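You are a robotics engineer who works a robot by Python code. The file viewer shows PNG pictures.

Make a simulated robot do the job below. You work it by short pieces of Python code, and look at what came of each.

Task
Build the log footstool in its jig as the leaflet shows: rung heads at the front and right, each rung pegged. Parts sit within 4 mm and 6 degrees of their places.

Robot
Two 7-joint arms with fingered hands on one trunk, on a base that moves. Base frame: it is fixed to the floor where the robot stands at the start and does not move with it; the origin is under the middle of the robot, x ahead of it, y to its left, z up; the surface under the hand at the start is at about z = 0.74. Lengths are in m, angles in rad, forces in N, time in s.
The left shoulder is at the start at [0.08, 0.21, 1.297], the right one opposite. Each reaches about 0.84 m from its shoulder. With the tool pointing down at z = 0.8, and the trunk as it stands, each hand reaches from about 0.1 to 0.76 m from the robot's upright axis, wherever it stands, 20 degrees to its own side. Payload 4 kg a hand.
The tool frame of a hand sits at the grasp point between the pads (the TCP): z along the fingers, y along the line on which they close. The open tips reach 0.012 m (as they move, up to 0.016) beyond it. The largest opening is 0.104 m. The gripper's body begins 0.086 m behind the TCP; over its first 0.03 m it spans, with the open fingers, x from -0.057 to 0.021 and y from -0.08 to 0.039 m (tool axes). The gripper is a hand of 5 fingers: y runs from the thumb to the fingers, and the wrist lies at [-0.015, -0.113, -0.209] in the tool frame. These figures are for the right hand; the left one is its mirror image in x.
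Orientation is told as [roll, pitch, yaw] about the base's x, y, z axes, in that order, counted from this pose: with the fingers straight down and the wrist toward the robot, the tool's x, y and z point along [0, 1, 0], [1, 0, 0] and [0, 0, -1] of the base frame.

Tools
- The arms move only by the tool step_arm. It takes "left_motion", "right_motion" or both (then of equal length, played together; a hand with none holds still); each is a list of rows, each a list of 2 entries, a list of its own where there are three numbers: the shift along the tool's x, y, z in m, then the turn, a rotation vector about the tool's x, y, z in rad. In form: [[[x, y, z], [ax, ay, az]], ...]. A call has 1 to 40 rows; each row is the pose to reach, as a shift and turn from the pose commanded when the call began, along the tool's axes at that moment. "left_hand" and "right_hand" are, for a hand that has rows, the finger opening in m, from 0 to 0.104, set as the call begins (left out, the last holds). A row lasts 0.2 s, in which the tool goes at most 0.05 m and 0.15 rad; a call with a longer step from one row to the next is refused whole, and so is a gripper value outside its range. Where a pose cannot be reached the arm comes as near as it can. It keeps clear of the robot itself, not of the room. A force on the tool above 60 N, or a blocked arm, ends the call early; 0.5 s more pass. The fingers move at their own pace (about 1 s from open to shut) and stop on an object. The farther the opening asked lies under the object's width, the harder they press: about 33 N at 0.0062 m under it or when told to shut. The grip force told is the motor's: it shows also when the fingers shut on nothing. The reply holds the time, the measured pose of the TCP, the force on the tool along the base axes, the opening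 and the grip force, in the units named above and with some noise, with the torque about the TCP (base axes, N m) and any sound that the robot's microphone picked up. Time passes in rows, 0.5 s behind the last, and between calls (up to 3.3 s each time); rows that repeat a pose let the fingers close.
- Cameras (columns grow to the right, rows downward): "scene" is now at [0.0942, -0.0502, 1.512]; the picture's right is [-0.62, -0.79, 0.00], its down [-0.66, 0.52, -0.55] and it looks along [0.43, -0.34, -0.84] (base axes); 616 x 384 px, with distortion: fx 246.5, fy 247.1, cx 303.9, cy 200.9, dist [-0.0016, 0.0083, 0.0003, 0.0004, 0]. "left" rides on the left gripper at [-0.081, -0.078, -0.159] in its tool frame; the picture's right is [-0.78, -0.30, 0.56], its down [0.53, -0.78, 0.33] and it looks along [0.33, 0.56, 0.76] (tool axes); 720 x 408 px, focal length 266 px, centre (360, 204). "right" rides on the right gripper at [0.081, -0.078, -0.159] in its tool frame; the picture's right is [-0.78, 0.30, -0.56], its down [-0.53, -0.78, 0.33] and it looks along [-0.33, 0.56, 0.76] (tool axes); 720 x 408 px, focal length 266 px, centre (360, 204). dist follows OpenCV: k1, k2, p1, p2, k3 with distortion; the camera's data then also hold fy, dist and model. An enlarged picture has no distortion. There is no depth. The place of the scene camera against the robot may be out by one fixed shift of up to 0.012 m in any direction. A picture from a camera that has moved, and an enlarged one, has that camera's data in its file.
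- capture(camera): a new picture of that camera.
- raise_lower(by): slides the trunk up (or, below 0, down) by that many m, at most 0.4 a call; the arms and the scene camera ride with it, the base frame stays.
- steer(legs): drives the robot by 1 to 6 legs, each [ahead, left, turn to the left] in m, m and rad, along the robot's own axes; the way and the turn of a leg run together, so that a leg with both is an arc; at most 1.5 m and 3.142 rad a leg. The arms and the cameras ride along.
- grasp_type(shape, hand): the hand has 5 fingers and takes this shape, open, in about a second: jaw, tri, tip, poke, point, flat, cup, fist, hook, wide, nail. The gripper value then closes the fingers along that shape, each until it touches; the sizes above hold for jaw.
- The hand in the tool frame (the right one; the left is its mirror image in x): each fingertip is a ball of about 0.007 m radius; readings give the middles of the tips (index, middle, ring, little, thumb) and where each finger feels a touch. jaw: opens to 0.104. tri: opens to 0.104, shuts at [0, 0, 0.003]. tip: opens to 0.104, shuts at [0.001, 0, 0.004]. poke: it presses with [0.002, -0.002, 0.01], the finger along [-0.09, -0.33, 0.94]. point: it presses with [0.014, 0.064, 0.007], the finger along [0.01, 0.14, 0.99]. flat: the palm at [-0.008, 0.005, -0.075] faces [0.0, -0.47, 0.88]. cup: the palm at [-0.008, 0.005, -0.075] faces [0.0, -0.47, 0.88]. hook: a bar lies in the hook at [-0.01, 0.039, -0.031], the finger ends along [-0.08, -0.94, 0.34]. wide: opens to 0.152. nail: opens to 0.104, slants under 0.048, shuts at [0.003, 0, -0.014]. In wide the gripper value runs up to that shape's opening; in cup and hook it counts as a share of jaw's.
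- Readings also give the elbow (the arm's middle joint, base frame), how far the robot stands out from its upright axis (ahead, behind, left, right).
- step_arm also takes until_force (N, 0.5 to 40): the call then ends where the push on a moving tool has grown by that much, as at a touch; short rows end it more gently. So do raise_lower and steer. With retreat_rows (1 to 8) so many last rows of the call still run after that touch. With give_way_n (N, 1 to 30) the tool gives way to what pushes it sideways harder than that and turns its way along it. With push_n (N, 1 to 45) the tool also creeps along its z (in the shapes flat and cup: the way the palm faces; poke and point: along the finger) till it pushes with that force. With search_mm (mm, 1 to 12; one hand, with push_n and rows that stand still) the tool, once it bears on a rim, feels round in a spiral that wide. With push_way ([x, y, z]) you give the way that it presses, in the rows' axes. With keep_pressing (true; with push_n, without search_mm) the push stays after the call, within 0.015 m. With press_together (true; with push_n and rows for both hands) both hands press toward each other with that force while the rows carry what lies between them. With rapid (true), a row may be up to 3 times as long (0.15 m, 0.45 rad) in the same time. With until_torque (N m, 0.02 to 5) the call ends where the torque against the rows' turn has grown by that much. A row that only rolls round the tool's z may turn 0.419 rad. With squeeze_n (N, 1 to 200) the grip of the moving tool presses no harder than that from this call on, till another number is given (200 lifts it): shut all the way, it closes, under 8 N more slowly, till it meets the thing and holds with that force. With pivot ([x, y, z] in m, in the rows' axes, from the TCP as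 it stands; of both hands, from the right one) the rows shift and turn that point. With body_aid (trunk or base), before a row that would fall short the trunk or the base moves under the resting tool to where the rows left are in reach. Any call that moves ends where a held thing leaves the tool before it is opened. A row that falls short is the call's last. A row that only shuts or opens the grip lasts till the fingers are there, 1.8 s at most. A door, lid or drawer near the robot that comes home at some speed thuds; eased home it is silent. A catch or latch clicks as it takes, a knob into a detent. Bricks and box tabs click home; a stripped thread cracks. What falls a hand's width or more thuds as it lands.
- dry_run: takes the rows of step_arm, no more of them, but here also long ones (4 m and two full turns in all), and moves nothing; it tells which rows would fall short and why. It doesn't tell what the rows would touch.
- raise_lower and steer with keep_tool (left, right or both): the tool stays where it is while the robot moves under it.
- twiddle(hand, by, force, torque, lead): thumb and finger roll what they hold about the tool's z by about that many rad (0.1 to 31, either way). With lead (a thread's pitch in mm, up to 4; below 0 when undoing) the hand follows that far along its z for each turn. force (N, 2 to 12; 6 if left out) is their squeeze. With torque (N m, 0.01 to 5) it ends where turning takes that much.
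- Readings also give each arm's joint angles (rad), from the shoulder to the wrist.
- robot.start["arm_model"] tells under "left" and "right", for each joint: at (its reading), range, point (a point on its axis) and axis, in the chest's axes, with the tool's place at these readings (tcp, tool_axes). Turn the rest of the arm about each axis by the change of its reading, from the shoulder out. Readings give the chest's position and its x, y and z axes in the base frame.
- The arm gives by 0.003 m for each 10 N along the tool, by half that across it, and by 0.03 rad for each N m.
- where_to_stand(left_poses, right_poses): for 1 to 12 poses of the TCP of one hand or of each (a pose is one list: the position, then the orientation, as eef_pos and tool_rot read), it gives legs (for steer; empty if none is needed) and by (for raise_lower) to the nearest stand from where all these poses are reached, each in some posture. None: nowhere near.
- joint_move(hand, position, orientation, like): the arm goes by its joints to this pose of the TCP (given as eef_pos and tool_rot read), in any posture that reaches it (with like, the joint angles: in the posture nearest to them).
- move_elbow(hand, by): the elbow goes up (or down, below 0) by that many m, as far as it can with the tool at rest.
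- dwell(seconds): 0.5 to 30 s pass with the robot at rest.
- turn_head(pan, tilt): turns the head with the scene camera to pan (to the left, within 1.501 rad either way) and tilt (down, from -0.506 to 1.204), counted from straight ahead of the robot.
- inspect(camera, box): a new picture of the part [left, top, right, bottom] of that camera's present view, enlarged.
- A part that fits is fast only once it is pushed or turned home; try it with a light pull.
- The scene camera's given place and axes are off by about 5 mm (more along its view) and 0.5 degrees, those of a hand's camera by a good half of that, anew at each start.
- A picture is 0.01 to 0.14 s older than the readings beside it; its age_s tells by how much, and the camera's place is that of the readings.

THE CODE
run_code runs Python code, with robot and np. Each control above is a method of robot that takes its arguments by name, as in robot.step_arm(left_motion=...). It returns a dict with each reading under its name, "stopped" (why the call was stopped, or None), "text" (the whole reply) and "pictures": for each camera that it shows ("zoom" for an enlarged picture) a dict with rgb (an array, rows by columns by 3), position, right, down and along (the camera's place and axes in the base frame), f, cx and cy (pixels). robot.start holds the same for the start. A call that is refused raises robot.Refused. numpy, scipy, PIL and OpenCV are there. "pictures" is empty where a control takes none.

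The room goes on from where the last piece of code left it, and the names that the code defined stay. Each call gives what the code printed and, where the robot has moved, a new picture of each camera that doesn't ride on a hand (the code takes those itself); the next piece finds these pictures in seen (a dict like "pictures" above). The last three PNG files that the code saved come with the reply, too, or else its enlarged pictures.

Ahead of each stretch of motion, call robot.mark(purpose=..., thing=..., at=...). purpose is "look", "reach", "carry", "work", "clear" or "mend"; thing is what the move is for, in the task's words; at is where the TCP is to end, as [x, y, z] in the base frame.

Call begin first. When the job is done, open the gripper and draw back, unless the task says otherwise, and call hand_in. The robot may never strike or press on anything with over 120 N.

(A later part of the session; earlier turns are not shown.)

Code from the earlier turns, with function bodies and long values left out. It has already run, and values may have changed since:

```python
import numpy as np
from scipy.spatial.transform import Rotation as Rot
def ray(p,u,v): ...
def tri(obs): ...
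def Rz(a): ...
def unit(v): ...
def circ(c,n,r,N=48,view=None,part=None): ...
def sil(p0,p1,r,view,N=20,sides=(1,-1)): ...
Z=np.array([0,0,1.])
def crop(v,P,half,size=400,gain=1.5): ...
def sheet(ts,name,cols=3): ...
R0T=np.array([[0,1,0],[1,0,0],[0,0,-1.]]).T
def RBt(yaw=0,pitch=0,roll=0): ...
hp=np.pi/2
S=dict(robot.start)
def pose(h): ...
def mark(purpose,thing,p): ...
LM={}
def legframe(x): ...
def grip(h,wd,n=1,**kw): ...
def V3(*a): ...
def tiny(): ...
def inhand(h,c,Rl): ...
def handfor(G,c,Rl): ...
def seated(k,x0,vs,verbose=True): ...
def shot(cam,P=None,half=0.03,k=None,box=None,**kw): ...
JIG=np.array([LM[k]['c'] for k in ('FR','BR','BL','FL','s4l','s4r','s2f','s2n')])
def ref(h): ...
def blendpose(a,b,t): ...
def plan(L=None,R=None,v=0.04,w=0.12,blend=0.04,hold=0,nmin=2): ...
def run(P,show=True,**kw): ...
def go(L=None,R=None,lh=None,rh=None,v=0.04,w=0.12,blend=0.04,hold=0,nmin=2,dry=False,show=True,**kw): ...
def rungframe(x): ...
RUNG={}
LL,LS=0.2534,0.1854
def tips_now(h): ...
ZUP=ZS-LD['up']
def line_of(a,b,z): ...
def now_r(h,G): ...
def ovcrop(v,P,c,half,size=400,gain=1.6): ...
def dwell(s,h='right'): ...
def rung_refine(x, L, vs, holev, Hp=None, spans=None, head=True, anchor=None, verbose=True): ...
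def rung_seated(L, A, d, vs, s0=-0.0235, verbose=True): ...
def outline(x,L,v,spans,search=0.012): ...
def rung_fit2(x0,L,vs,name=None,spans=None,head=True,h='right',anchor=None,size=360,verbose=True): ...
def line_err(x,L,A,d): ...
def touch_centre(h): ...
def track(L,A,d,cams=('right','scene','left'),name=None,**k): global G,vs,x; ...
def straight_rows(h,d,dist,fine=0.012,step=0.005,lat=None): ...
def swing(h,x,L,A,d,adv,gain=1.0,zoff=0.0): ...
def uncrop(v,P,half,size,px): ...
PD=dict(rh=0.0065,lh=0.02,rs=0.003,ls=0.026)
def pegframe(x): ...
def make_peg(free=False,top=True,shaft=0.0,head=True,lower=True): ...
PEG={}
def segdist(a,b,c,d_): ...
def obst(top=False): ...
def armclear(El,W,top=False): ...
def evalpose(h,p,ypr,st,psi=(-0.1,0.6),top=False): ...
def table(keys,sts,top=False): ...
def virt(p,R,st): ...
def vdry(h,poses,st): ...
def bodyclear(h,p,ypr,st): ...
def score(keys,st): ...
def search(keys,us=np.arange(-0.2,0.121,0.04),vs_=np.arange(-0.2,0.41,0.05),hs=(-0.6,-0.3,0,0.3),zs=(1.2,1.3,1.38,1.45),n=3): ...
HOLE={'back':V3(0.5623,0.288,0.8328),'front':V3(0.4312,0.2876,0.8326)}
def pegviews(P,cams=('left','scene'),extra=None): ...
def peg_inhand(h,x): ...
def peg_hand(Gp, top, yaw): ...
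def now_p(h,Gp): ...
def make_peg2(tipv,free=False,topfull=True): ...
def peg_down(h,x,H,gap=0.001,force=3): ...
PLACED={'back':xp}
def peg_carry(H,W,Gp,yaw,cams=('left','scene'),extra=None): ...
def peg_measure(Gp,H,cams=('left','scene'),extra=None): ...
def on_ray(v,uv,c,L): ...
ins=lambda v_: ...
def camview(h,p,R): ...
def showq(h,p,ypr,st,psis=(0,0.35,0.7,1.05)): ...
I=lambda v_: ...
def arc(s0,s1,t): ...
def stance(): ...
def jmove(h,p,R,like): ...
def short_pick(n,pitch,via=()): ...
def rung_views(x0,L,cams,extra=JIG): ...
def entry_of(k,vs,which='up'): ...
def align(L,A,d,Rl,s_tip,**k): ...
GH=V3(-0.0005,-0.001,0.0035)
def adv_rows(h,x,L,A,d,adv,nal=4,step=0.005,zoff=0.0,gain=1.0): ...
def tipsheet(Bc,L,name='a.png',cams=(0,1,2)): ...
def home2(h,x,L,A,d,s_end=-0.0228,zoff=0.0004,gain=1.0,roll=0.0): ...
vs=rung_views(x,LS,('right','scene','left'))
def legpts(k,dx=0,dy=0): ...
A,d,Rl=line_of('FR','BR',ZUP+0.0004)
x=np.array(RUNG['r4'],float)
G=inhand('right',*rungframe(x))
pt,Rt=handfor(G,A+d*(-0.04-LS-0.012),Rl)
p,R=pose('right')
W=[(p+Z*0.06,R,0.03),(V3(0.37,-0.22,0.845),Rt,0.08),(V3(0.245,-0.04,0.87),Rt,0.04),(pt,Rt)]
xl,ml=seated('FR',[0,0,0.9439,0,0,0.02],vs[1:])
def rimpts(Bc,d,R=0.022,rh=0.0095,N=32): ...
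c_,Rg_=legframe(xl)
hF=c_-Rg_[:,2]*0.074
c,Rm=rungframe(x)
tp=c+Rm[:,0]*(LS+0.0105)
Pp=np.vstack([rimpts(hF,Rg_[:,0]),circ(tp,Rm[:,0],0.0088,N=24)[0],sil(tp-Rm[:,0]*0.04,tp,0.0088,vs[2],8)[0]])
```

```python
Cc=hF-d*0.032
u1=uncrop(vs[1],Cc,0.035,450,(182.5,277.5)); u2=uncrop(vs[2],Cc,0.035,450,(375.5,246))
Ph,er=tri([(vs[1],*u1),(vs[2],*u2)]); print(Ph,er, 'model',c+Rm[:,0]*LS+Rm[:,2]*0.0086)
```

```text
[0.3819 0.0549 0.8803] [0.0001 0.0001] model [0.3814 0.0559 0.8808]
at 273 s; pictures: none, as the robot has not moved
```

```python
x[1]+=0.0; x[3]=0.0097-0.0010/LS; x[4]=0.0054+0.0005/LS; x[0]+=0.0005; G=inhand('right',*rungframe(x)); line_err(x,LS,A,d)
A1=V3(0.4318,0.0552,0.8706)
pt,Rt=handfor(G,A1+d*(-0.0275-LS-0.012),Rz(0.006)); pt[1]-=0.0009
p,R=pose('right'); r0=ref('right'); print(pt-p,Rot.from_matrix(Rt@R.T).as_rotvec())
mark('carry','short rung',pt); go(R=[(pt+(r0[0]-p)*0.5,Rt)],v=0.006,w=0.03,nmin=3)
x=now_r('right',G); line_err(x,LS,A,d); vs=rung_views(x,LS,('right','scene','left'))
c,Rm=rungframe(x); tp=c+Rm[:,0]*(LS+0.0105)
Pp=np.vstack([rimpts(hF,Rg_[:,0]),circ(tp,Rm[:,0],0.0088,N=24)[0],c+Rm[:,0]*LS+Rm[:,2]*0.0086])
sheet([crop(v,hF-d*0.028,0.025,500,2.0) for v in vs[1:]]+[ovcrop(v,Pp,hF-d*0.028,0.025,500,2.0) for v in vs[1:]],'a.png',cols=2)
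```

```text
tip along -37.7 side -0.4 up 1.3 mm; slope side 0.0010 up -0.0081; roll -0.044
[ 0.0104 -0.0002 -0.0021] [ 0.0444 -0.0079  0.0015]
t=274.8  {'right_touch': [[0.0084, 0.0085, 0.0036], [-0.0082, 0.008, 0.0046], None, None, [0.0, -0.0101, 0.0021]]}
   r [0.2578 0.0545 0.8712] ypr [ 1.569 -0.037 -0.034] F [ 0.3 -0.1 -0.5] M [ 0.02 -0.02 -0.01] w 0.0093 g 11.9 elb [ 0.21 -0.34  0.96]
     off target (mm) [ 1.  -1.4 -0.7]
  tip along -26.9 side -2.4 up -0.8 mm; slope side -0.0009 up -0.0029; roll -0.007
  marks [0, 6, 4]
at 275 s; pictures: scene, a.png
```

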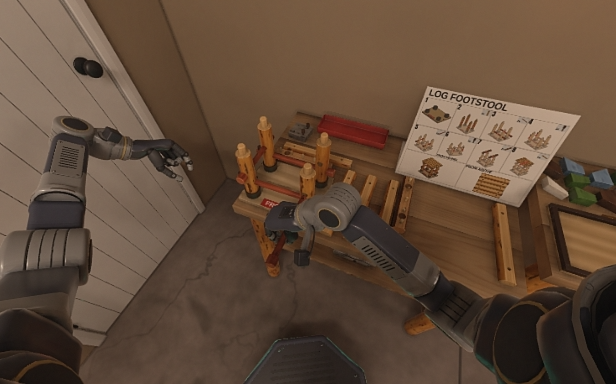

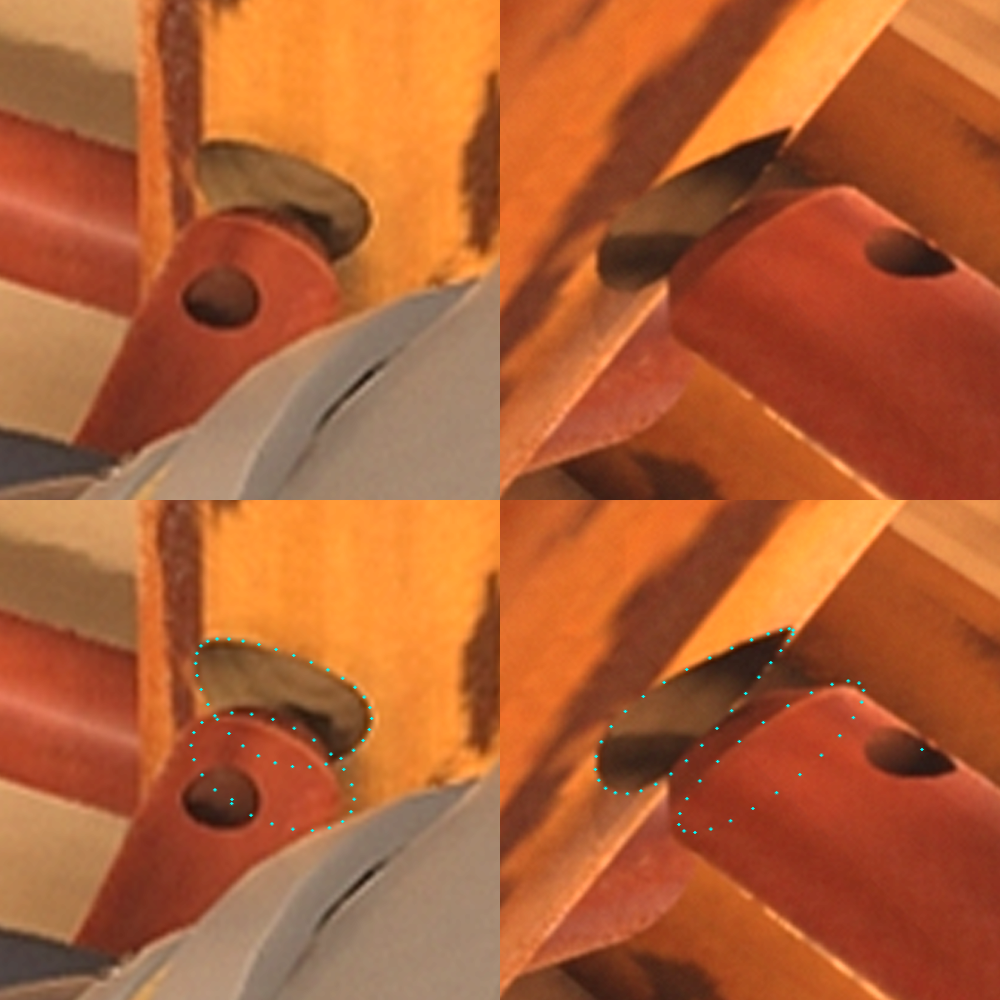

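```python
Cc=hF-d*0.028
u1=uncrop(vs[1],Cc,0.025,500,(220.5,297)); u2=uncrop(vs[2],Cc,0.025,500,(411,251))
Ph,er=tri([(vs[1],*u1),(vs[2],*u2)]); print(Ph,er, 'model',c+Rm[:,0]*LS+Rm[:,2]*0.0086)
x2=rung_fit2(x,LS,vs[1:],'a.png',spans=[(0.008,0.035),(0.07,LS+0.007)],anchor=None); line_err(x2,LS,A,d)
```

```text
[0.3928 0.0539 0.8781] [0.0002 0.0002] model [0.3927 0.0527 0.8782]
  edges [[7, 9], [41, 34]] hole scores [0.37, 0.43] hole res [[-0.1, -0.5], [1.0, -0.2]] r [8.7  8.89] cost 13.4 x [0.2071 0.0531 0.8698 0.004  0.0012 0.0076]
  tip along -27.1 side -1.2 up -0.7 mm; slope side 0.0006 up -0.0012; roll 0.008
at 275 s; pictures: a.png
```

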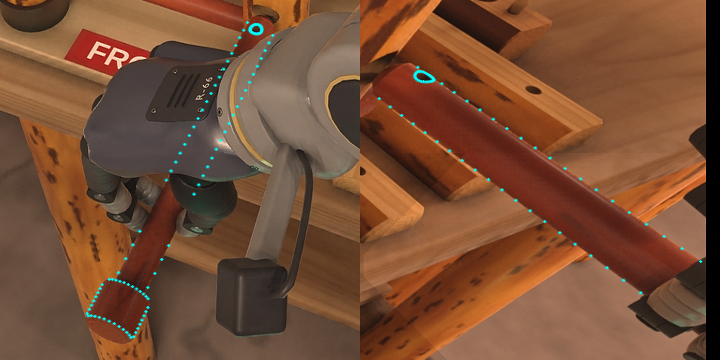

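```python
x=x2; G=inhand('right',*rungframe(x)); p,R=pose('right'); r0=ref('right'); print(r0[0]-p)
lat=V3(0,0.0010,0.0011)-(r0[0]-p)*V3(0,0.5,0.5)
dd=unit(V3(1,0.006,0))
rows=straight_rows('right',dd,0.087,lat=lat); rows=[(r0[0]+lat*0.7,r0[1])]+rows; print(len(rows)); mark('carry','short rung',rows[-1][0])
r=run({'right':rows},until_force=3)
x=now_r('right',G); line_err(x,LS,A,d)
vs=rung_views(x,LS,('right','scene','left'))
sheet([crop(v,hF,0.06,450,2.0) for v in vs],'a.png')
```

```text
[-0.0005  0.0007  0.0003]
21
t=279.5  {'right_touch': [[0.009, 0.0076, 0.0046], [-0.0077, 0.0087, 0.0049], None, None, [0.0001, -0.0101, 0.0037]]}
   r [0.3448 0.0568 0.8721] ypr [ 1.57  -0.044 -0.038] F [ 0.2 -0.   0.5] M [ 0.   -0.01  0.04] w 0.0094 g 11.4 elb [ 0.25 -0.33  0.97]
     off target (mm) [ 0.5  0.4 -0.4]
  tip along 59.9 side 0.9 up 0.7 mm; slope side 0.0015 up 0.0029; roll 0.015
  marks [1, 4, 3]
at 279 s; pictures: scene, a.png
```

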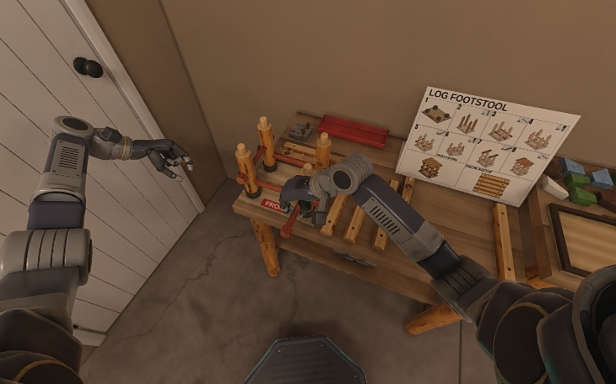

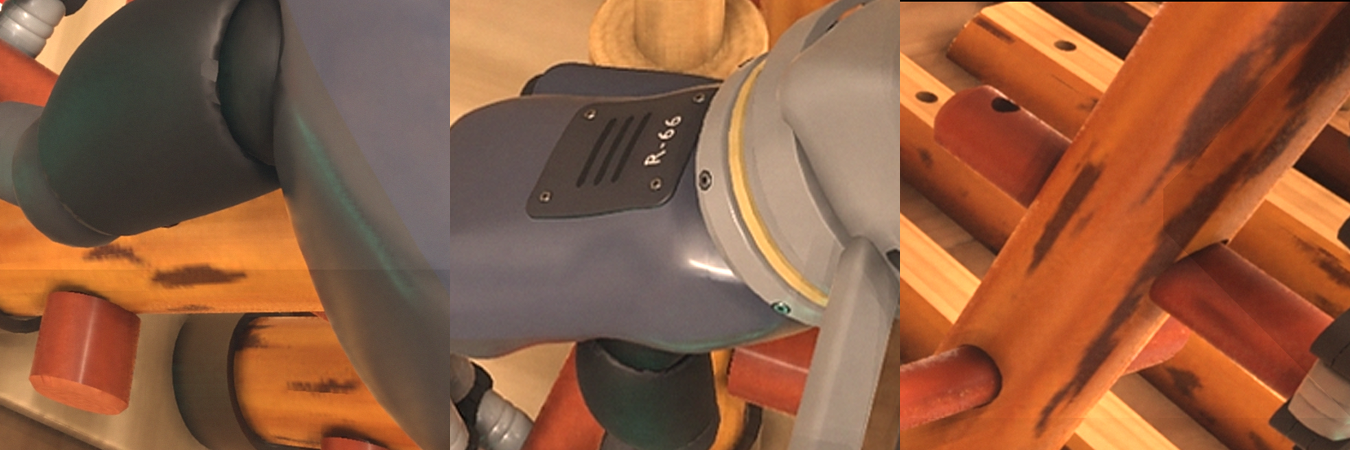

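```python
c,Rm=rungframe(x); hc=c-Rm[:,0]*0.0113; hc[1]=0.0545; hc[2]=0.8645; he=A+d*(-0.0215-0.0113)
R1=RBt(hp,0.0,-0.75); pg=hc-R1@GH
r=go(R=[(pg,R1,0.001),(he-R1@GH,R1)],dry=True)
showq('right',pg,(hp,0,-0.75),stance(),psis=(0.35,0.7,1.05)); print(S['right_joint angles'])
if 'every row is in reach' in r['text']:
    mark('reach','short rung',pg)
    r0=ref('right'); P=plan(R=[(pg,R1)],v=0.02,w=0.11); P['right']=[r0]+P['right']
    run(P,right_hand=0.046); print(S['right_joint angles'])
    x0=x.copy(); x0[2]-=0.005; x0[4]=-0.04; x0[1]=0.0545
    vs=rung_views(x0,LS,('right','scene','left'))
    x=rung_fit2(x0,LS,vs,'a.png',spans=[(0.008,0.11),(0.165,LS+0.007)],anchor=[(A,0.0008)]); line_err(x,LS,A,d)
    c,Rm=rungframe(x); hc=c-Rm[:,0]*0.0113; p,R=pose('right'); print('head centre',hc,'in tool',R.T@(hc-p))
```

```text
dry 12 rows: every row is in reach
right 
   psi 0.35 [ 0.77  0.28 -1.81  1.89 -0.4  -1.14 -0.14] [ 0.17 -0.34  0.94] 0.68
   psi 0.7 [ 0.59  0.55 -1.85  1.89 -0.3  -1.24  0.14] [ 0.25 -0.34  0.97] 0.68
   psi 1.05 [ 0.44  0.82 -1.95  1.89 -0.18 -1.31  0.43] [ 0.31 -0.31  1.03] 0.62
[0.572, 0.611, -1.15, 1.634, 0.812, -1.204, -0.415]
t=283.0  
   r [0.2807 0.056  0.8675] ypr [ 1.569 -0.005 -0.748] F [-0.2 -0.3  0.1] M [0.02 0.03 0.  ] w 0.0457 g 0.0 elb [ 0.16 -0.34  0.94]
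     off target (mm) [0.6 0.5 0.8]
[0.812, 0.264, -1.843, 1.899, -0.412, -1.127, -0.157]
  marks [3, 8, 4]
  edges [[6], [25, 22], [39, 34]] hole scores [0.19, 0.03, 0.45] hole res [[0.0, -0.0]] r [8.55 8.86 8.92] cost 27.0 x [ 0.2943  0.0553  0.8652  0.0051 -0.0434 -0.0674]
  tip along 59.9 side 1.0 up 3.5 mm; slope side 0.0017 up 0.0433; roll -0.067
head centre [0.283  0.0553 0.8647] in tool [ 0.0002 -0.0007  0.0036]
at 283 s; pictures: scene, a.png
```

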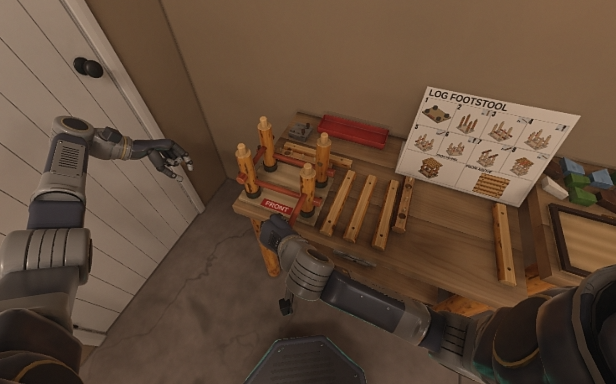

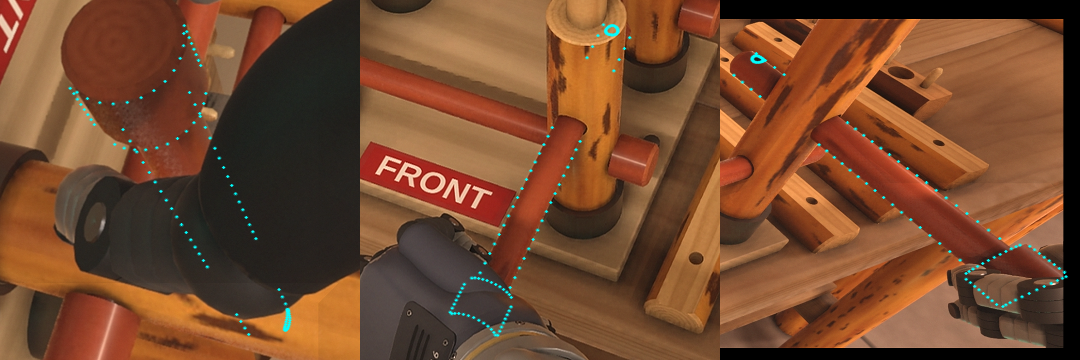

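```python
p,R=pose('right'); r0=ref('right'); pg=hc-R@GH+(r0[0]-p)*0.5
run({'right':[(pg,r0[1])]*2},right_hand=0.034,squeeze_n=10)
grip('right',0.0,squeeze_n=10)
G=inhand('right',*rungframe(x))
e,a=track(LS,A,d,name='a.png',spans=[(0.008,0.11),(0.165,LS+0.007)],anchor=[(A,0.0008)])
```

```text
t=284.0  
   r [0.2806 0.0561 0.867 ] ypr [ 1.57  -0.004 -0.747] F [-0.3  0.1  0.7] M [0.02 0.05 0.01] w 0.033 g 0.0 elb [ 0.16 -0.35  0.94]
     off target (mm) [ 0.5 -0.1  0.2]
t=285.3  {'right_mean force': [0.04, 0.09, 0.23], 'right_touch': [[0.007, 0.0138, 0.0022], [-0.0079, 0.0141, 0.0064], None, None, [0.0009, -0.0132, 0.0031]]}
   r [0.2799 0.0557 0.8656] ypr [ 1.572 -0.003 -0.748] F [ 0.1 -0.1  0.1] M [-0.01 -0.06  0.03] w 0.0228 g 9.8 elb [ 0.16 -0.35  0.94]
  marks [3, 8, 4]
  edges [[], [27, 22], [40, 37]] hole scores [0.05, 0.03, 0.5] hole res [[0.0, -0.0]] r [8.9  8.84 8.9 ] cost 12.3 x [ 0.2937  0.0554  0.865   0.0028 -0.0449 -0.0859]
  tip along 59.3 side 0.6 up 3.5 mm; slope side -0.0005 up 0.0449; roll -0.086
  in hand: yaw 0.002 pitch 0.647 at [ 0.0008 -0.0003  0.001 ] g 9.8 w 0.0228
at 285 s; pictures: scene, a.png
```

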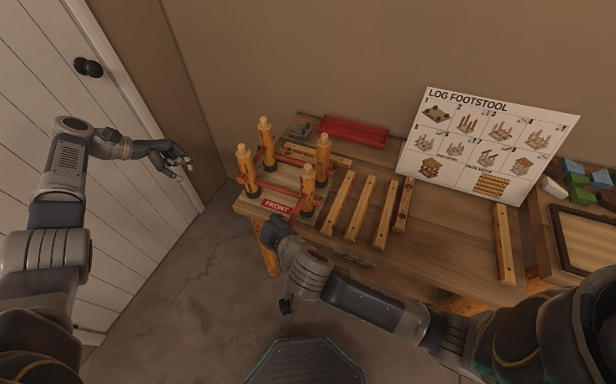

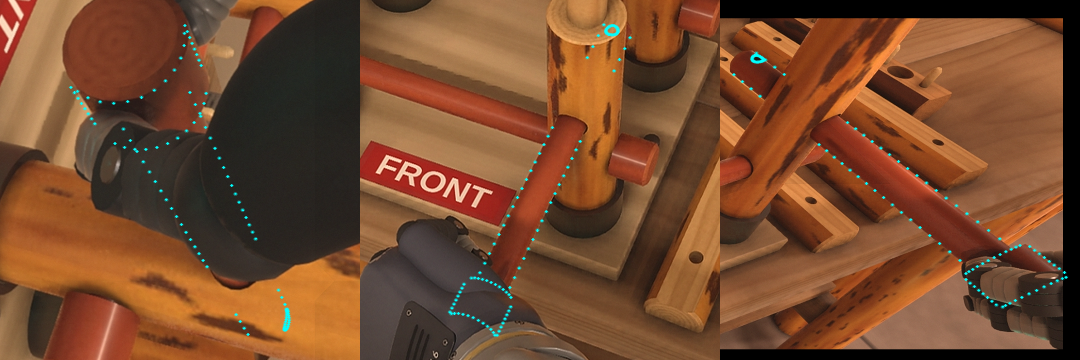

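```python
def adv_rows(h,x,L,A,d,adv,nal=4,step=0.005,zoff=0.0,gain=1.0,roll=0.0):
    r0=ref(h); p1,R1=swing(h,x,L,A,d,0.0,gain=gain,zoff=zoff); ss=[0.001,0.003,0.006]
    D=Rot.from_rotvec(d*roll).as_matrix(); p1=A+D@(p1-A); R1=D@R1
    while ss[-1]<adv-0.004-1e-6: ss.append(min(adv-0.004,ss[-1]+step))
    ss+= [adv-0.0012,adv]; out=[]
    for i,s in enumerate(ss):
        b=blendpose(r0,(p1,R1),min(1,(i+1)/nal)); out.append((b[0]+d*s,b[1]))
    return out
rows=adv_rows('right',x,LS,A,d,0.104-0.0593,nal=6,gain=0.7,roll=0.075); print(len(rows),rows[-1][0]-rows[0][0]); mark('carry','short rung',rows[-1][0])
run({'right':rows},until_force=4)
e,a=track(LS,A,d,name='b.png',spans=[(0.008,0.066),(0.12,LS+0.007)],anchor=[(A,0.0008)])
xl,ml=seated('BR',[0,0,0.9439,0,0,0.0],vs[1:]); c_,Rg_=legframe(xl); Bc=c_-Rg_[:,2]*0.074; print(Bc)
tipsheet(Bc,LS)
```

```text
12 [0.0437 0.0008 0.0054]
t=288.0  {'right_touch': [[0.0078, 0.0132, 0.0021], [-0.0081, 0.0129, 0.0048], None, None, [0.0003, -0.0145, 0.003]]}
   r [0.3252 0.0577 0.8739] ypr [ 1.559 -0.075 -0.706] F [0.  0.2 0.1] M [ 0.02  0.01 -0.01] w 0.0234 g 9.6 elb [ 0.18 -0.36  0.94]
     off target (mm) [0.2 0.6 0.6]
  marks [4, 9, 3]
  edges [[6], [16, 12], [38, 37]] hole scores [0.1, 0.3, 0.26] hole res [] r [8.58 8.71 8.93] cost 91.4 x [ 0.339   0.0572  0.8723 -0.0182  0.0153 -0.0138]
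  tip along 104.7 side -1.8 up -1.0 mm; slope side -0.0215 up -0.0153; roll -0.014
  in hand: yaw -0.008 pitch 0.660 at [ 0.0009 -0.0003  0.001 ] g 9.6 w 0.0234
  inliers [(107, 144), (63, 176)]
  seated BR [ 0.5639  0.0562  0.9451 -0.0004 -0.0017 -0.0086] shift [0.0006 0.0005]
[0.5641 0.0562 0.8711]
at 288 s; pictures: scene, b.png, a.png
```

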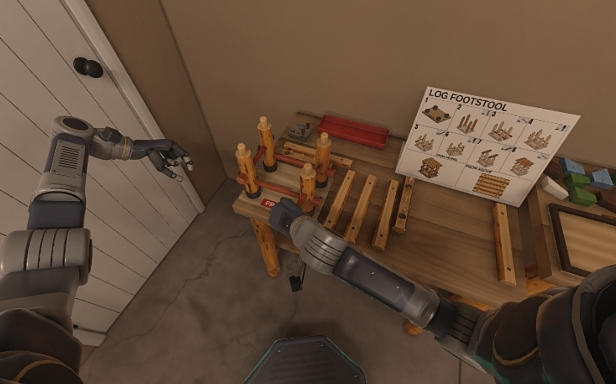

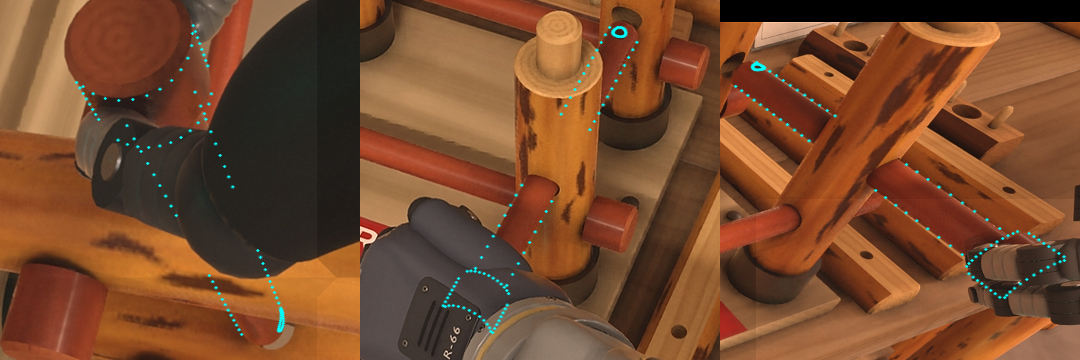

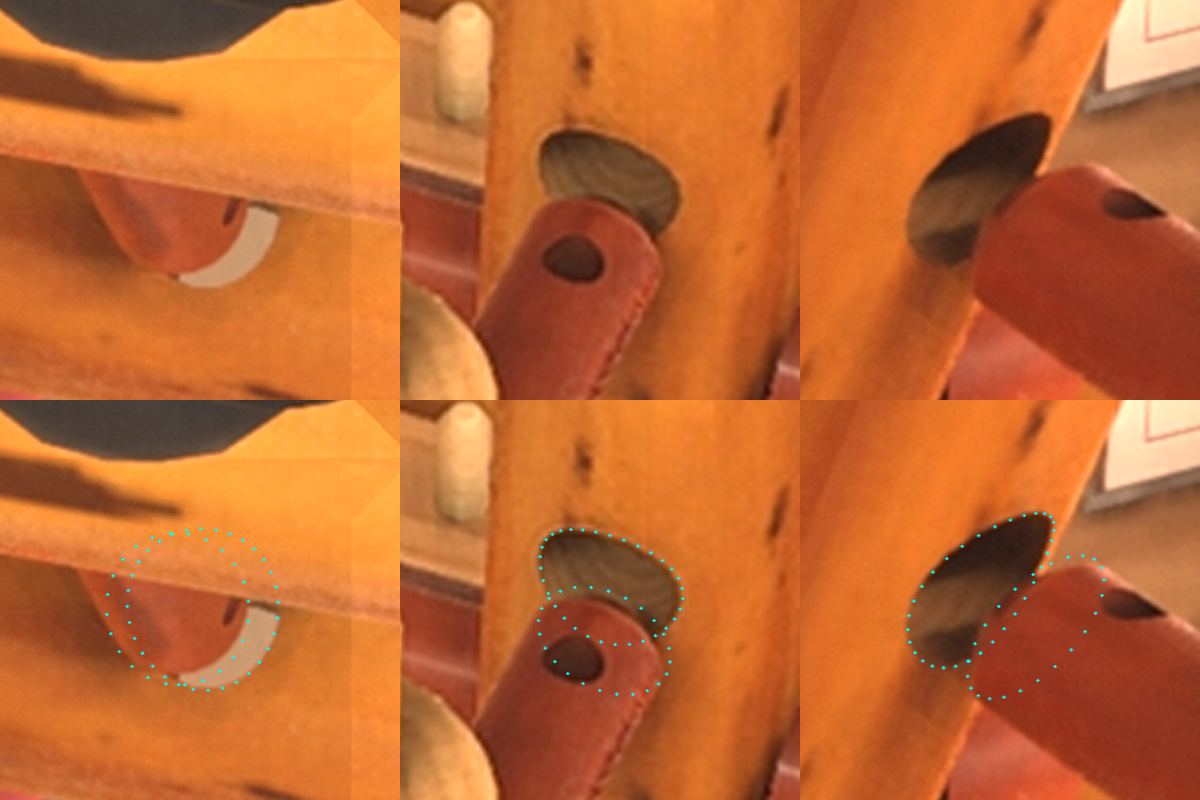

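```python
Cc=Bc-d*0.024
ob=[(vs[0],*uncrop(vs[0],Cc,0.025,400,(232,211))),(vs[1],*uncrop(vs[1],Cc,0.025,400,(173.5,259))),(vs[2],*uncrop(vs[2],Cc,0.025,400,(334,204)))]
Ph,er=tri(ob); c,Rm=rungframe(x); print(Ph,er,'model',c+Rm[:,0]*LS+Rm[:,2]*0.0086, tri(ob[1:]))
x2=x.copy(); x2[:3]+=Rm[:,0]*((Ph-c)@Rm[:,0]-LS)
x2=rung_refine(x2,LS,vs,[(o[0],np.array(o[1:])) for o in ob]) if False else x2
x2=rung_fit2(x2,LS,vs[1:],'b.png',spans=[(0.008,0.066),(0.12,LS+0.007)],anchor=[(A+V3(0.0004,0.0003,0.0004),0.0005)]); line_err(x2,LS,A,d)
```

```text
[0.524  0.053  0.8777] [0.001  0.0009 0.0002] model [0.5244 0.054  0.8781] (array([0.5235, 0.0538, 0.878 ]), array([0.0002, 0.0002]))
  edges [[15, 12], [39, 37]] hole scores [0.3, 0.26] hole res [] r [8.76 8.93] cost 7.1 x [ 0.3385  0.0571  0.8721 -0.0172  0.0137 -0.0138]
  tip along 104.2 side -1.8 up -0.9 mm; slope side -0.0205 up -0.0137; roll -0.014
at 288 s; pictures: b.png
```

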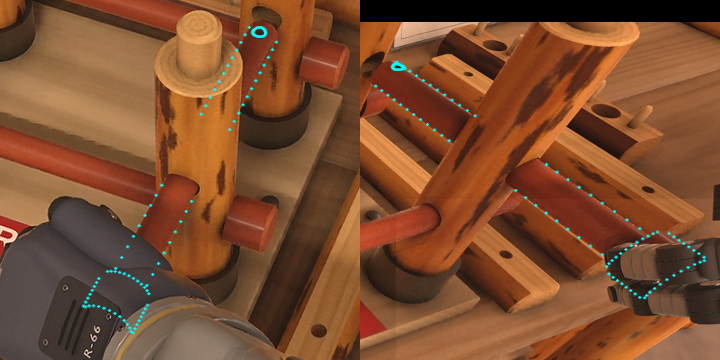

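```python
x=x2; G=inhand('right',*rungframe(x))
A=V3(0.4319,0.0554,0.8706); d=unit(V3(0.5641,0.0561,0.8708)-A)
p1,R1=swing('right',x,LS,A,d,0.002); go(R=[(p1,R1)],v=0.004,w=0.02,nmin=3)
x0=now_r('right',G); vs=rung_views(x0,LS,('right','scene','left')); x=rung_fit2(x0,LS,vs[1:],None,spans=[(0.008,0.063),(0.118,LS+0.007)],anchor=[(A,0.0005)]); line_err(x,LS,A,d); G=inhand('right',*rungframe(x))
tipsheet(Bc,LS)
```

```text
t=288.9  {'right_touch': [[0.0076, 0.013, 0.0025], [-0.0083, 0.0128, 0.0054], None, None, [-0.0003, -0.0143, 0.0031]]}
   r [0.3283 0.0548 0.8723] ypr [ 1.583 -0.079 -0.72 ] F [-0.4 -0.3  0.5] M [ 0.02 -0.    0.01] w 0.0235 g 9.7 elb [ 0.19 -0.36  0.95]
     off target (mm) [ 1.3 -0.3  0.1]
  marks [3, 7, 3]
  edges [[17, 9], [39, 36]] hole scores [0.33, 0.24] hole res [] r [8.51 8.93] cost 12.8 x [ 0.3417  0.0549  0.871   0.0065  0.0032 -0.0097]
  tip along 107.2 side 0.2 up -0.2 mm; slope side 0.0012 up -0.0032; roll -0.010
at 289 s; pictures: scene, a.png
```

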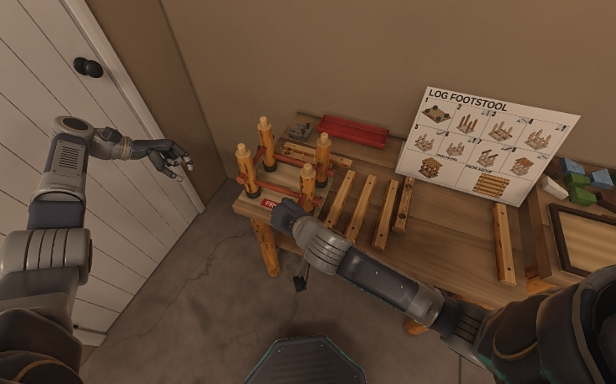

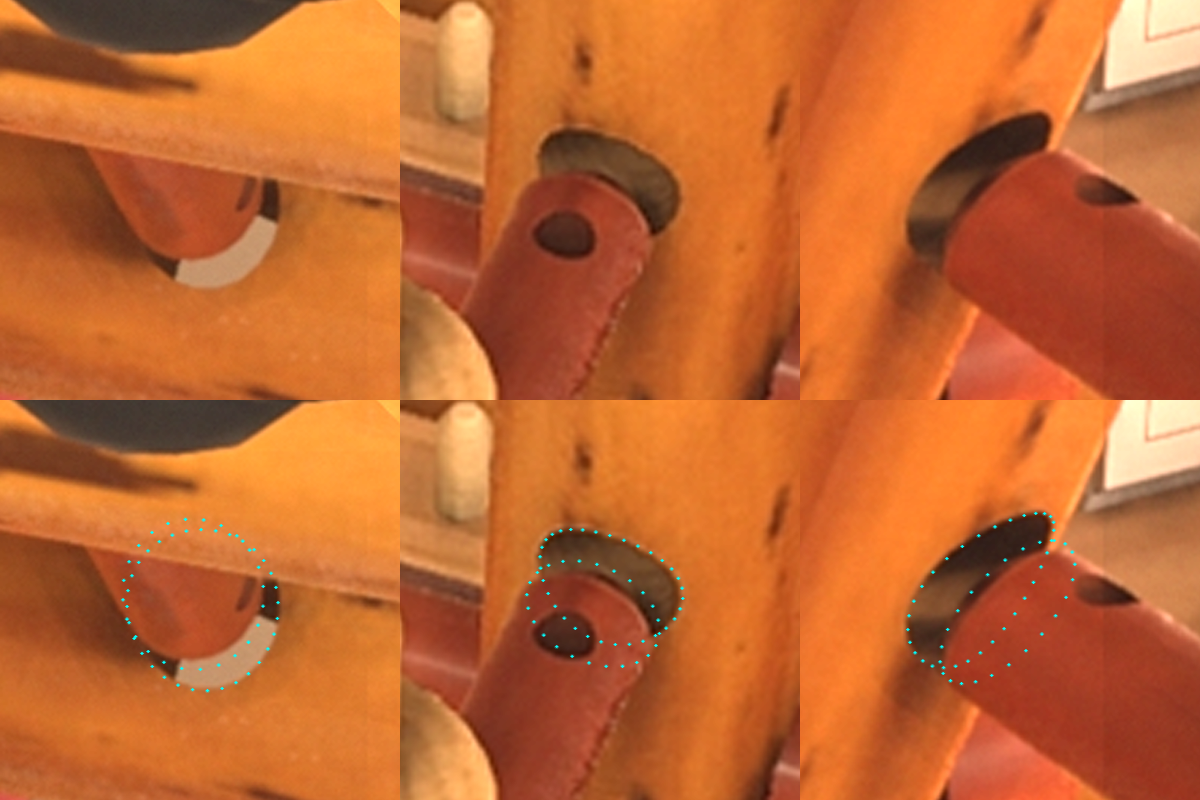

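```python
Cc=Bc-d*0.024
ob=[(vs[1],*uncrop(vs[1],Cc,0.025,400,(165,234))),(vs[2],*uncrop(vs[2],Cc,0.025,400,(307,190)))]
Ph,er=tri(ob); c,Rm=rungframe(x); dl=(Ph-c)@Rm[:,0]-LS; print(Ph,er,'model',c+Rm[:,0]*LS+Rm[:,2]*0.0086,dl)
x[:3]+=Rm[:,0]*dl; G=inhand('right',*rungframe(x))
rows=home2('right',x,LS,A,d,s_end=-0.0213,zoff=0.0,gain=0.5); print(len(rows),rows[-1][0]); mark('work','short rung',rows[-1][0])
r=run({'right':rows},until_force=4)
x=now_r('right',G); line_err(x,LS,A,d); print('face',(x[:3]-A)@d)
vs=rung_views(x,LS,('right','scene','left'))
c,Rm=rungframe(x); Pp=np.vstack([circ(c+Rm[:,0]*(LS+0.0105),Rm[:,0],0.0088,N=24)[0],circ(c,Rm[:,0],0.0139,N=32)[0],circ(c-Rm[:,0]*0.0227,Rm[:,0],0.0139,N=32)[0],c+Rm[:,0]*LS+Rm[:,2]*0.0086])
sheet([ovcrop(v,Pp,c,0.03,400,2.0) for v in vs]+[ovcrop(v,Pp,c+Rm[:,0]*(LS),0.03,400,2.0) for v in vs],'a.png')
```

```text
[0.5262 0.0559 0.8788] [0.0002 0.0002] model [0.5271 0.0562 0.879 ] -0.000941804718241207
19 [0.3975 0.0554 0.8722]
t=293.1  {'right_touch': [[0.0067, 0.0134, 0.0018], [-0.008, 0.0135, 0.0048], None, None, [-0.0004, -0.0137, 0.0031]]}
   r [0.3968 0.0564 0.8714] ypr [ 1.585 -0.079 -0.718] F [ 0.6 -0.2  0.4] M [-0.03 -0.03 -0.03] w 0.0236 g 10.2 elb [ 0.22 -0.36  0.97]
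     off target (mm) [-0.7  1.  -0.8]
  tip along 174.7 side 2.0 up -1.5 mm; slope side 0.0033 up -0.0052; roll -0.010
face -0.02265428169270602
  marks [3, 5, 2]
at 293 s; pictures: scene, a.png
```

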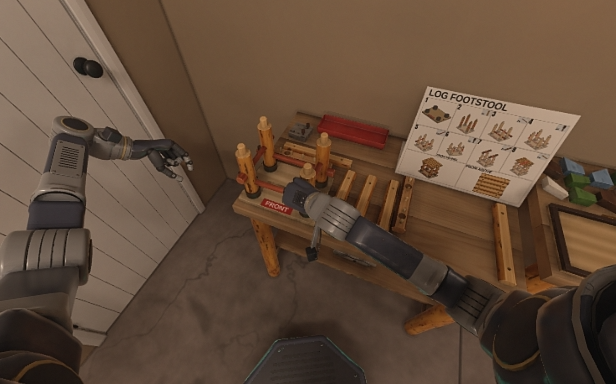

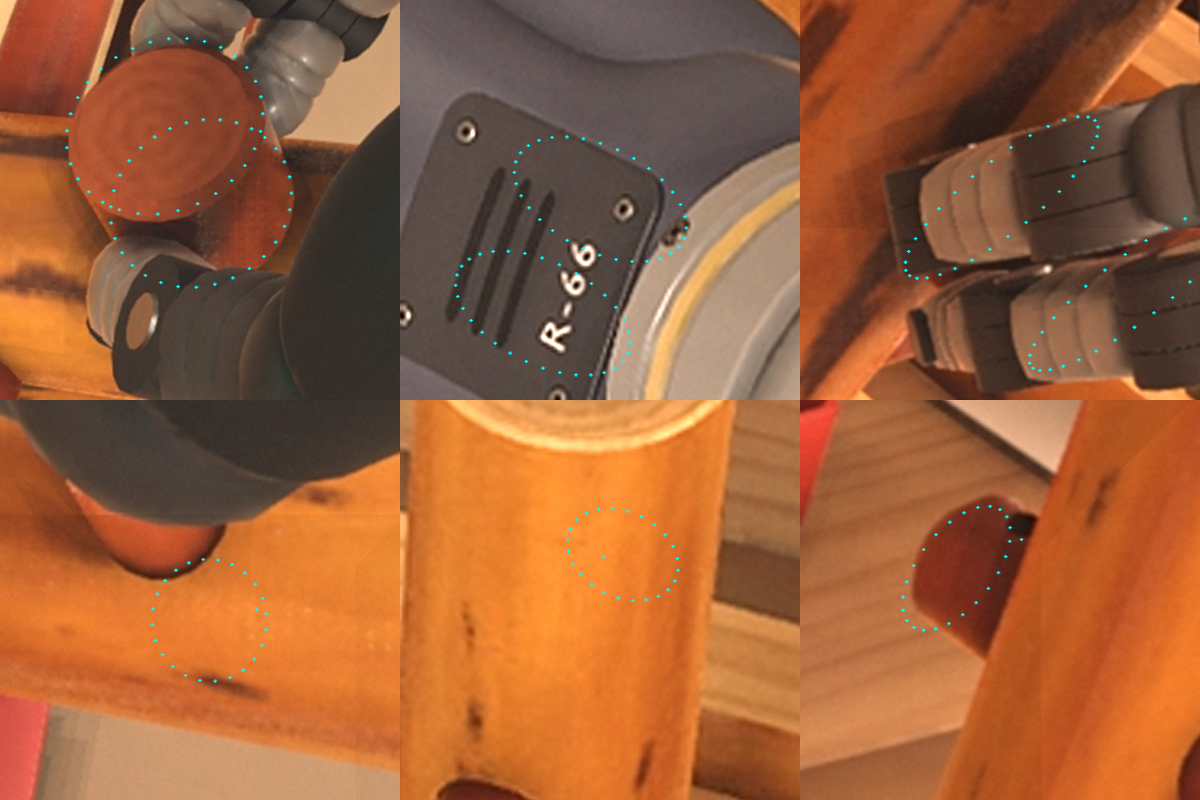

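```python
def hole_on_rung(v,uv,A,d,r=0.0086):
    o=v['position']; w=ray(v,*uv); q=o-A; wp=w-(w@d)*d; qp=q-(q@d)*d; a_=wp@wp; b_=2*wp@qp; c_=qp@qp-r*r; t=(-b_-np.sqrt(max(0,b_*b_-4*a_*c_)))/(2*a_); Pq=o+w*t; e=Pq-A; s=e@d; e-=s*d
    return Pq,s,np.arctan2(-(e@np.cross(Z,d)),e[2])
Cc=c+Rm[:,0]*LS
Pq,s_,rl=hole_on_rung(vs[2],uncrop(vs[2],Cc,0.03,400,(222,122)),A-Z*0.0004,d); print(Pq,s_-LS,rl)
r0=ref('right'); mark('work','short rung',r0[0]+d*0.0016)
r=run({'right':[(r0[0]+d*s,r0[1]) for s in (0.0006,0.0012,0.0016)]},until_force=2.5)
x=now_r('right',G); print('face',(x[:3]-A)@d)
v2=shot('left',np.vstack([Cc,JIG]),k=5,verbose=False); v1=shot('scene',np.vstack([V3(0.4316,0.055,0.96),V3(0.5637,0.055,0.96),JIG]),k=6,verbose=False)
sheet([crop(v2,Cc+Z*0.008,0.02,450,2.2)]+[ovcrop(v1,legpts(k),V3(*LM[k]['c'][:2],0.955),0.04,450,2.0) for k in ('FR','BR')],'a.png')
```

```text
[0.5969 0.0571 0.879 ] -0.020351572851020544 -0.09926628492605839
t=293.8  {'right_touch': [[0.0065, 0.013, 0.0021], [-0.0076, 0.0134, 0.0051], None, None, [0.0002, -0.0138, 0.0038]]}
   r [0.3986 0.0569 0.8713] ypr [ 1.585 -0.079 -0.718] F [ 0.  -0.5 -0.2] M [ 0.    0.   -0.03] w 0.0236 g 10.0 elb [ 0.23 -0.36  0.97]
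     off target (mm) [-0.2  0.9 -0.5]
face -0.02089880737443126
at 294 s; pictures: scene, a.png
```

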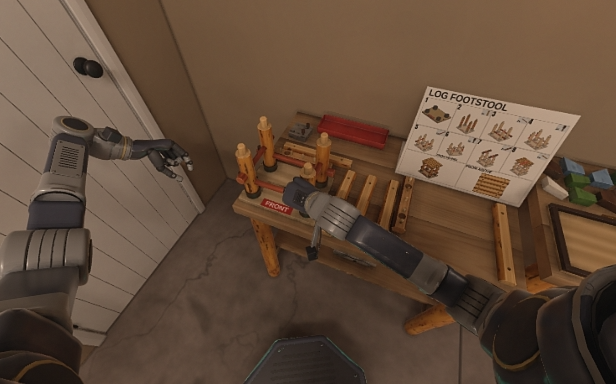

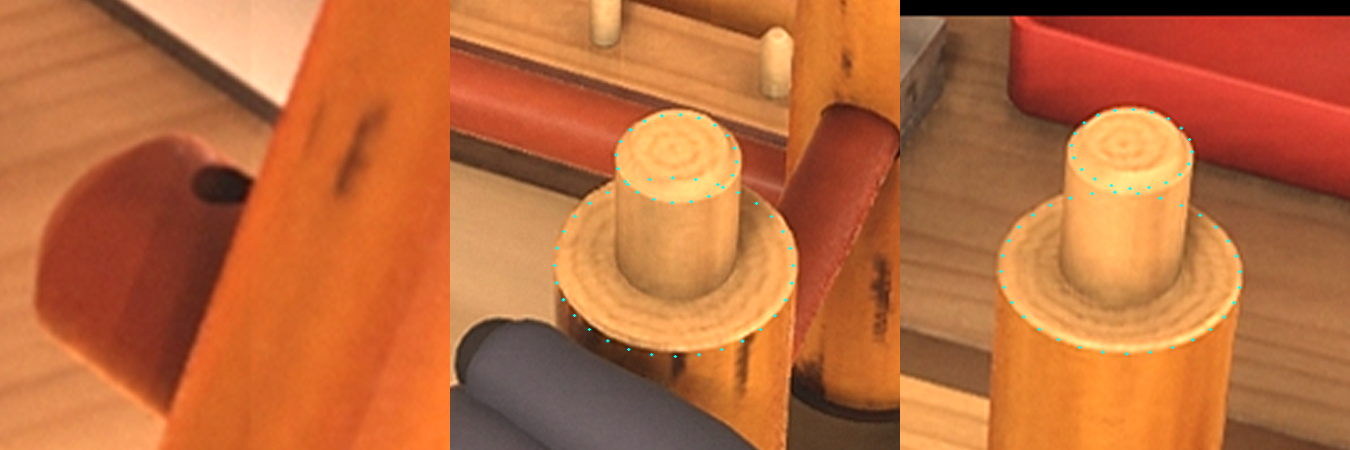

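```python
Cq=Cc+Z*0.008
def roll_from(v,Cq,half,size,hole,e1,e2,d,dist_pt,r=0.0088):
    # hole pixel against the two outline pixels of the same crop
    R_=[ray(v,*uncrop(v,Cq,half,size,q)) for q in (hole,e1,e2)]; pr=[unit(w-(w@d)*d) for w in R_]; s=np.cross(Z,d)
    ang=[np.arctan2(w@Z,w@s) for w in pr]; ang=np.unwrap(ang); mid=(ang[1]+ang[2])/2; hw=abs(ang[1]-ang[2])/2; D=r/np.sin(hw)
    cen=(np.cos(mid)*s+np.sin(mid)*Z)*D; w=pr[0]; b=w@cen; t=b-np.sqrt(max(0,b*b-D*D+0.0086**2)); e=w*t-cen
    q=dist_pt-v['position']; q-=(q@d)*d
    return np.arctan2(-(e@s),e[2]),D,np.linalg.norm(q),v['position']+unit(cen)*np.linalg.norm(q)
print(roll_from(v2,Cq,0.02,450,(226,187),(238,166),(110,370),d,Cc))
print(hole_on_rung(v2,uncrop(v2,Cq,0.02,450,(226,187)),A-Z*0.0004,d))
vs=rung_views(x,LS,('scene','left')); xs,ys=rung_seated(LS,A,d,vs,s0=-0.021)
cs,Rs=rungframe(xs); Pp=np.vstack([circ(cs+Rs[:,0]*LS+Rs[:,2]*0.0084,Rs[:,2],0.0037,N=16)[0],sil(cs+Rs[:,0]*0.05,cs+Rs[:,0]*(LS+0.01),0.0088,v2,60)[0]])
sheet([ovcrop(v2,Pp,Cq,0.02,600,2.2)],'a.png')
```

```text
(np.float64(-0.054832064808425944), np.float64(0.4293527261229611), np.float64(0.4198502528004253), array([0.2485, 0.0552, 0.8704]))
(array([0.5972, 0.057 , 0.879 ]), np.float64(0.16534784112622514), np.float64(-0.08967946902795385))
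  marks [7, 3]
  single views [[0.1851, 0.425, 0.0049], [0.1866, -0.3, 0.2792]]
  face -19.9 mm, side/up at legs [-1.  -0.6  0.2  0. ] roll -0.290 hole [0.5973 0.0593 0.8794]
at 294 s; pictures: a.png
```

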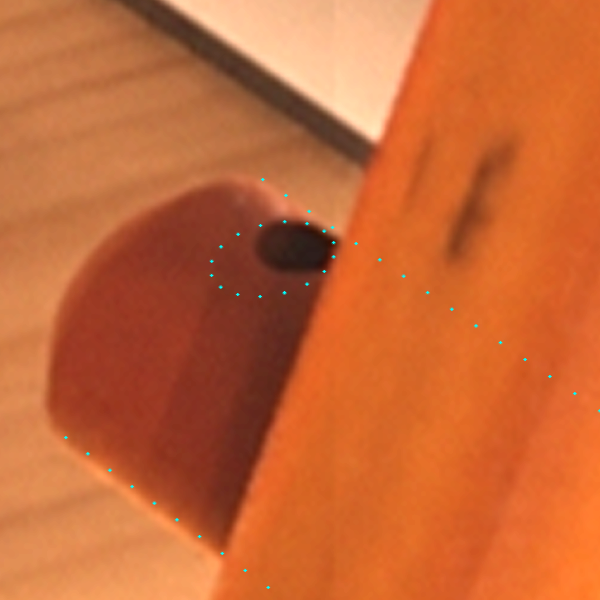

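```python
print(roll_from(v2,Cq,0.02,450,(237,189),(238,166),(110,370),d,Cc)); print(hole_on_rung(v2,uncrop(v2,Cq,0.02,450,(237,189)),A-Z*0.0004,d))
print(PEG,PD,HOLE,PLACED); tiny()
```

```text
(np.float64(0.01707219834029287), np.float64(0.4293527261229611), np.float64(0.4198502528004253), array([0.2485, 0.0552, 0.8704]))
(array([0.5965, 0.0565, 0.879 ]), np.float64(0.16458873086838033), np.float64(-0.023361803808740388))
{'BLp': array([ 0.8214,  0.2499,  0.7892,  0.0082, -0.0023]), 'BRp': array([ 0.8183,  0.2061,  0.789 , -0.0014, -0.0027]), 'FLp': array([ 0.7779,  0.2534,  0.7887,  0.0073, -0.0024]), 'FRp': array([ 0.7743,  0.2095,  0.789 ,  0.006 , -0.0077])} {'rh': np.float64(0.006878222673187474), 'lh': np.float64(0.016335455729676613), 'rs': 0.0025, 'ls': 0.026, 'L': 0.04} {'back': array([0.5623, 0.288 , 0.8328]), 'front': array([0.4312, 0.2876, 0.8326])} {'back': array([ 0.5622,  0.2884,  0.8491,  0.0342, -0.0108]), 'front': array([ 0.4308,  0.2878,  0.8489, -0.0119,  0.0548])}
at 294 s; pictures: t.png
```

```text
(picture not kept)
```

```python
HOLE['BR']=V3(0.5965,0.0563,0.8790); HOLE['BL']=V3(0.5950,0.2558,0.8790)
for ln in (-0.55,-0.38):
    keys=[('pickF','left',(0.7743,0.2095,0.784),(-0.15,-0.2,ln)),('pickB','left',(0.8183,0.2061,0.784),(-0.1,-0.1,ln)),
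      ('HL','left',(0.595,0.2558,0.89),(-1.45,-0.1,ln)),('HR','left',(0.5965,0.0563,0.89),(-1.45,-0.1,ln)),('HRup','left',(0.5965,0.0563,0.925),(-1.45,-0.1,ln))]
    print(ln); table(keys,[(0.11,0.17,0,1.227),(0.11,0.1,0,1.227),(0.10,0.2,-0.3,1.227),(0.10,0.12,-0.3,1.227),(0.10,0.25,-0.5,1.227),(0.10,0.17,-0.3,1.28)])
print(S['stands out'],S['trunk travel left (down, up)']); tiny()
```

```text
-0.55
                     (0.11, 0.17, 0, 1.227)     (0.11, 0.1, 0, 1.227)     (0.1, 0.2, -0.3, 1.227)    (0.1, 0.12, -0.3, 1.227)   (0.1, 0.25, -0.5, 1.227)   (0.1, 0.17, -0.3, 1.28)  
pickF l             m1.47/1.47 q4 0.7 c0.031   m1.39/1.41 q4 0.7 c0.010   m1.36/1.36 q4 1.0 c0.029  m1.21/1.21 q4 1.0 c-0.009   m1.33/1.33 q4 1.1 c0.033   m1.40/1.40 q4 0.8 c0.027 
pickB l             m1.24/1.24 q4 0.3 c0.039   m1.24/1.24 q4 0.3 c0.021   m1.41/1.41 q4 0.7 c0.028  m1.28/1.28 q4 0.7 c-0.004   m1.33/1.33 q4 0.9 c0.031   m1.44/1.44 q4 0.5 c0.031 
HL l                m0.21/0.54 q4 0.8 c0.079   m0.11/0.44 q4 0.7 c0.048   m0.20/0.62 q4 1.1 c0.061   m0.06/0.53 q4 1.0 c0.017   m0.23/0.69 q4 1.2 c0.064   m0.22/0.62 q4 0.9 c0.066 
HR l                m0.52/0.68 q4 0.5 c0.031   m0.41/0.65 q4 0.7 c0.012  m0.52/0.80 q4 0.9 c-0.001  m0.40/0.76 q4 1.0 c-0.026  m0.57/0.86 q4 1.0 c-0.003   m0.55/0.80 q4 0.8 c0.028 
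HRup l              m0.47/0.69 q4 0.6 c0.041   m0.37/0.64 q4 0.7 c0.017   m0.48/0.78 q4 0.9 c0.003  m0.35/0.74 q4 1.1 c-0.021   m0.52/0.87 q4 1.1 c0.003   m0.50/0.79 q4 0.9 c0.032 
-0.38
                     (0.11, 0.17, 0, 1.227)     (0.11, 0.1, 0, 1.227)     (0.1, 0.2, -0.3, 1.227)    (0.1, 0.12, -0.3, 1.227)   (0.1, 0.25, -0.5, 1.227)   (0.1, 0.17, -0.3, 1.28)  
pickF l             m1.49/1.49 q4 0.8 c0.009  m1.44/1.46 q4 0.8 c-0.004   m1.39/1.39 q4 1.1 c0.007  m1.26/1.26 q4 1.1 c-0.021   m1.34/1.34 q4 1.2 c0.011   m1.46/1.46 q4 0.9 c0.008 
pickB l             m1.28/1.28 q4 0.4 c0.017  m1.31/1.31 q4 0.5 c-0.000   m1.41/1.41 q4 0.8 c0.011  m1.29/1.29 q4 0.8 c-0.018   m1.31/1.31 q4 1.0 c0.013   m1.48/1.48 q4 0.6 c0.012 
HL l                m0.29/0.70 q4 1.0 c0.072   m0.19/0.61 q4 0.9 c0.039   m0.28/0.77 q4 1.3 c0.058   m0.15/0.67 q4 1.2 c0.015   m0.31/0.63 q4 1.4 c0.062   m0.31/0.76 q4 1.1 c0.060 
HR l                m0.60/0.85 q4 0.8 c0.013  m0.49/0.83 q4 0.9 c-0.004  m0.60/0.95 q4 1.1 c-0.012  m0.47/0.90 q4 1.2 c-0.031  m0.64/1.02 q4 1.2 c-0.008   m0.64/0.96 q4 1.0 c0.016 
HRup l              m0.55/0.83 q4 0.8 c0.021   m0.44/0.80 q4 1.0 c0.003  m0.54/0.91 q4 1.1 c-0.007  m0.42/0.87 q4 1.2 c-0.025  m0.58/0.98 q4 1.2 c-0.005   m0.58/0.93 q4 1.1 c0.022 
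[0.689, 0.27, 0.514, 0.403] [-0.602, 0.238]
at 294 s; pictures: t.png
```

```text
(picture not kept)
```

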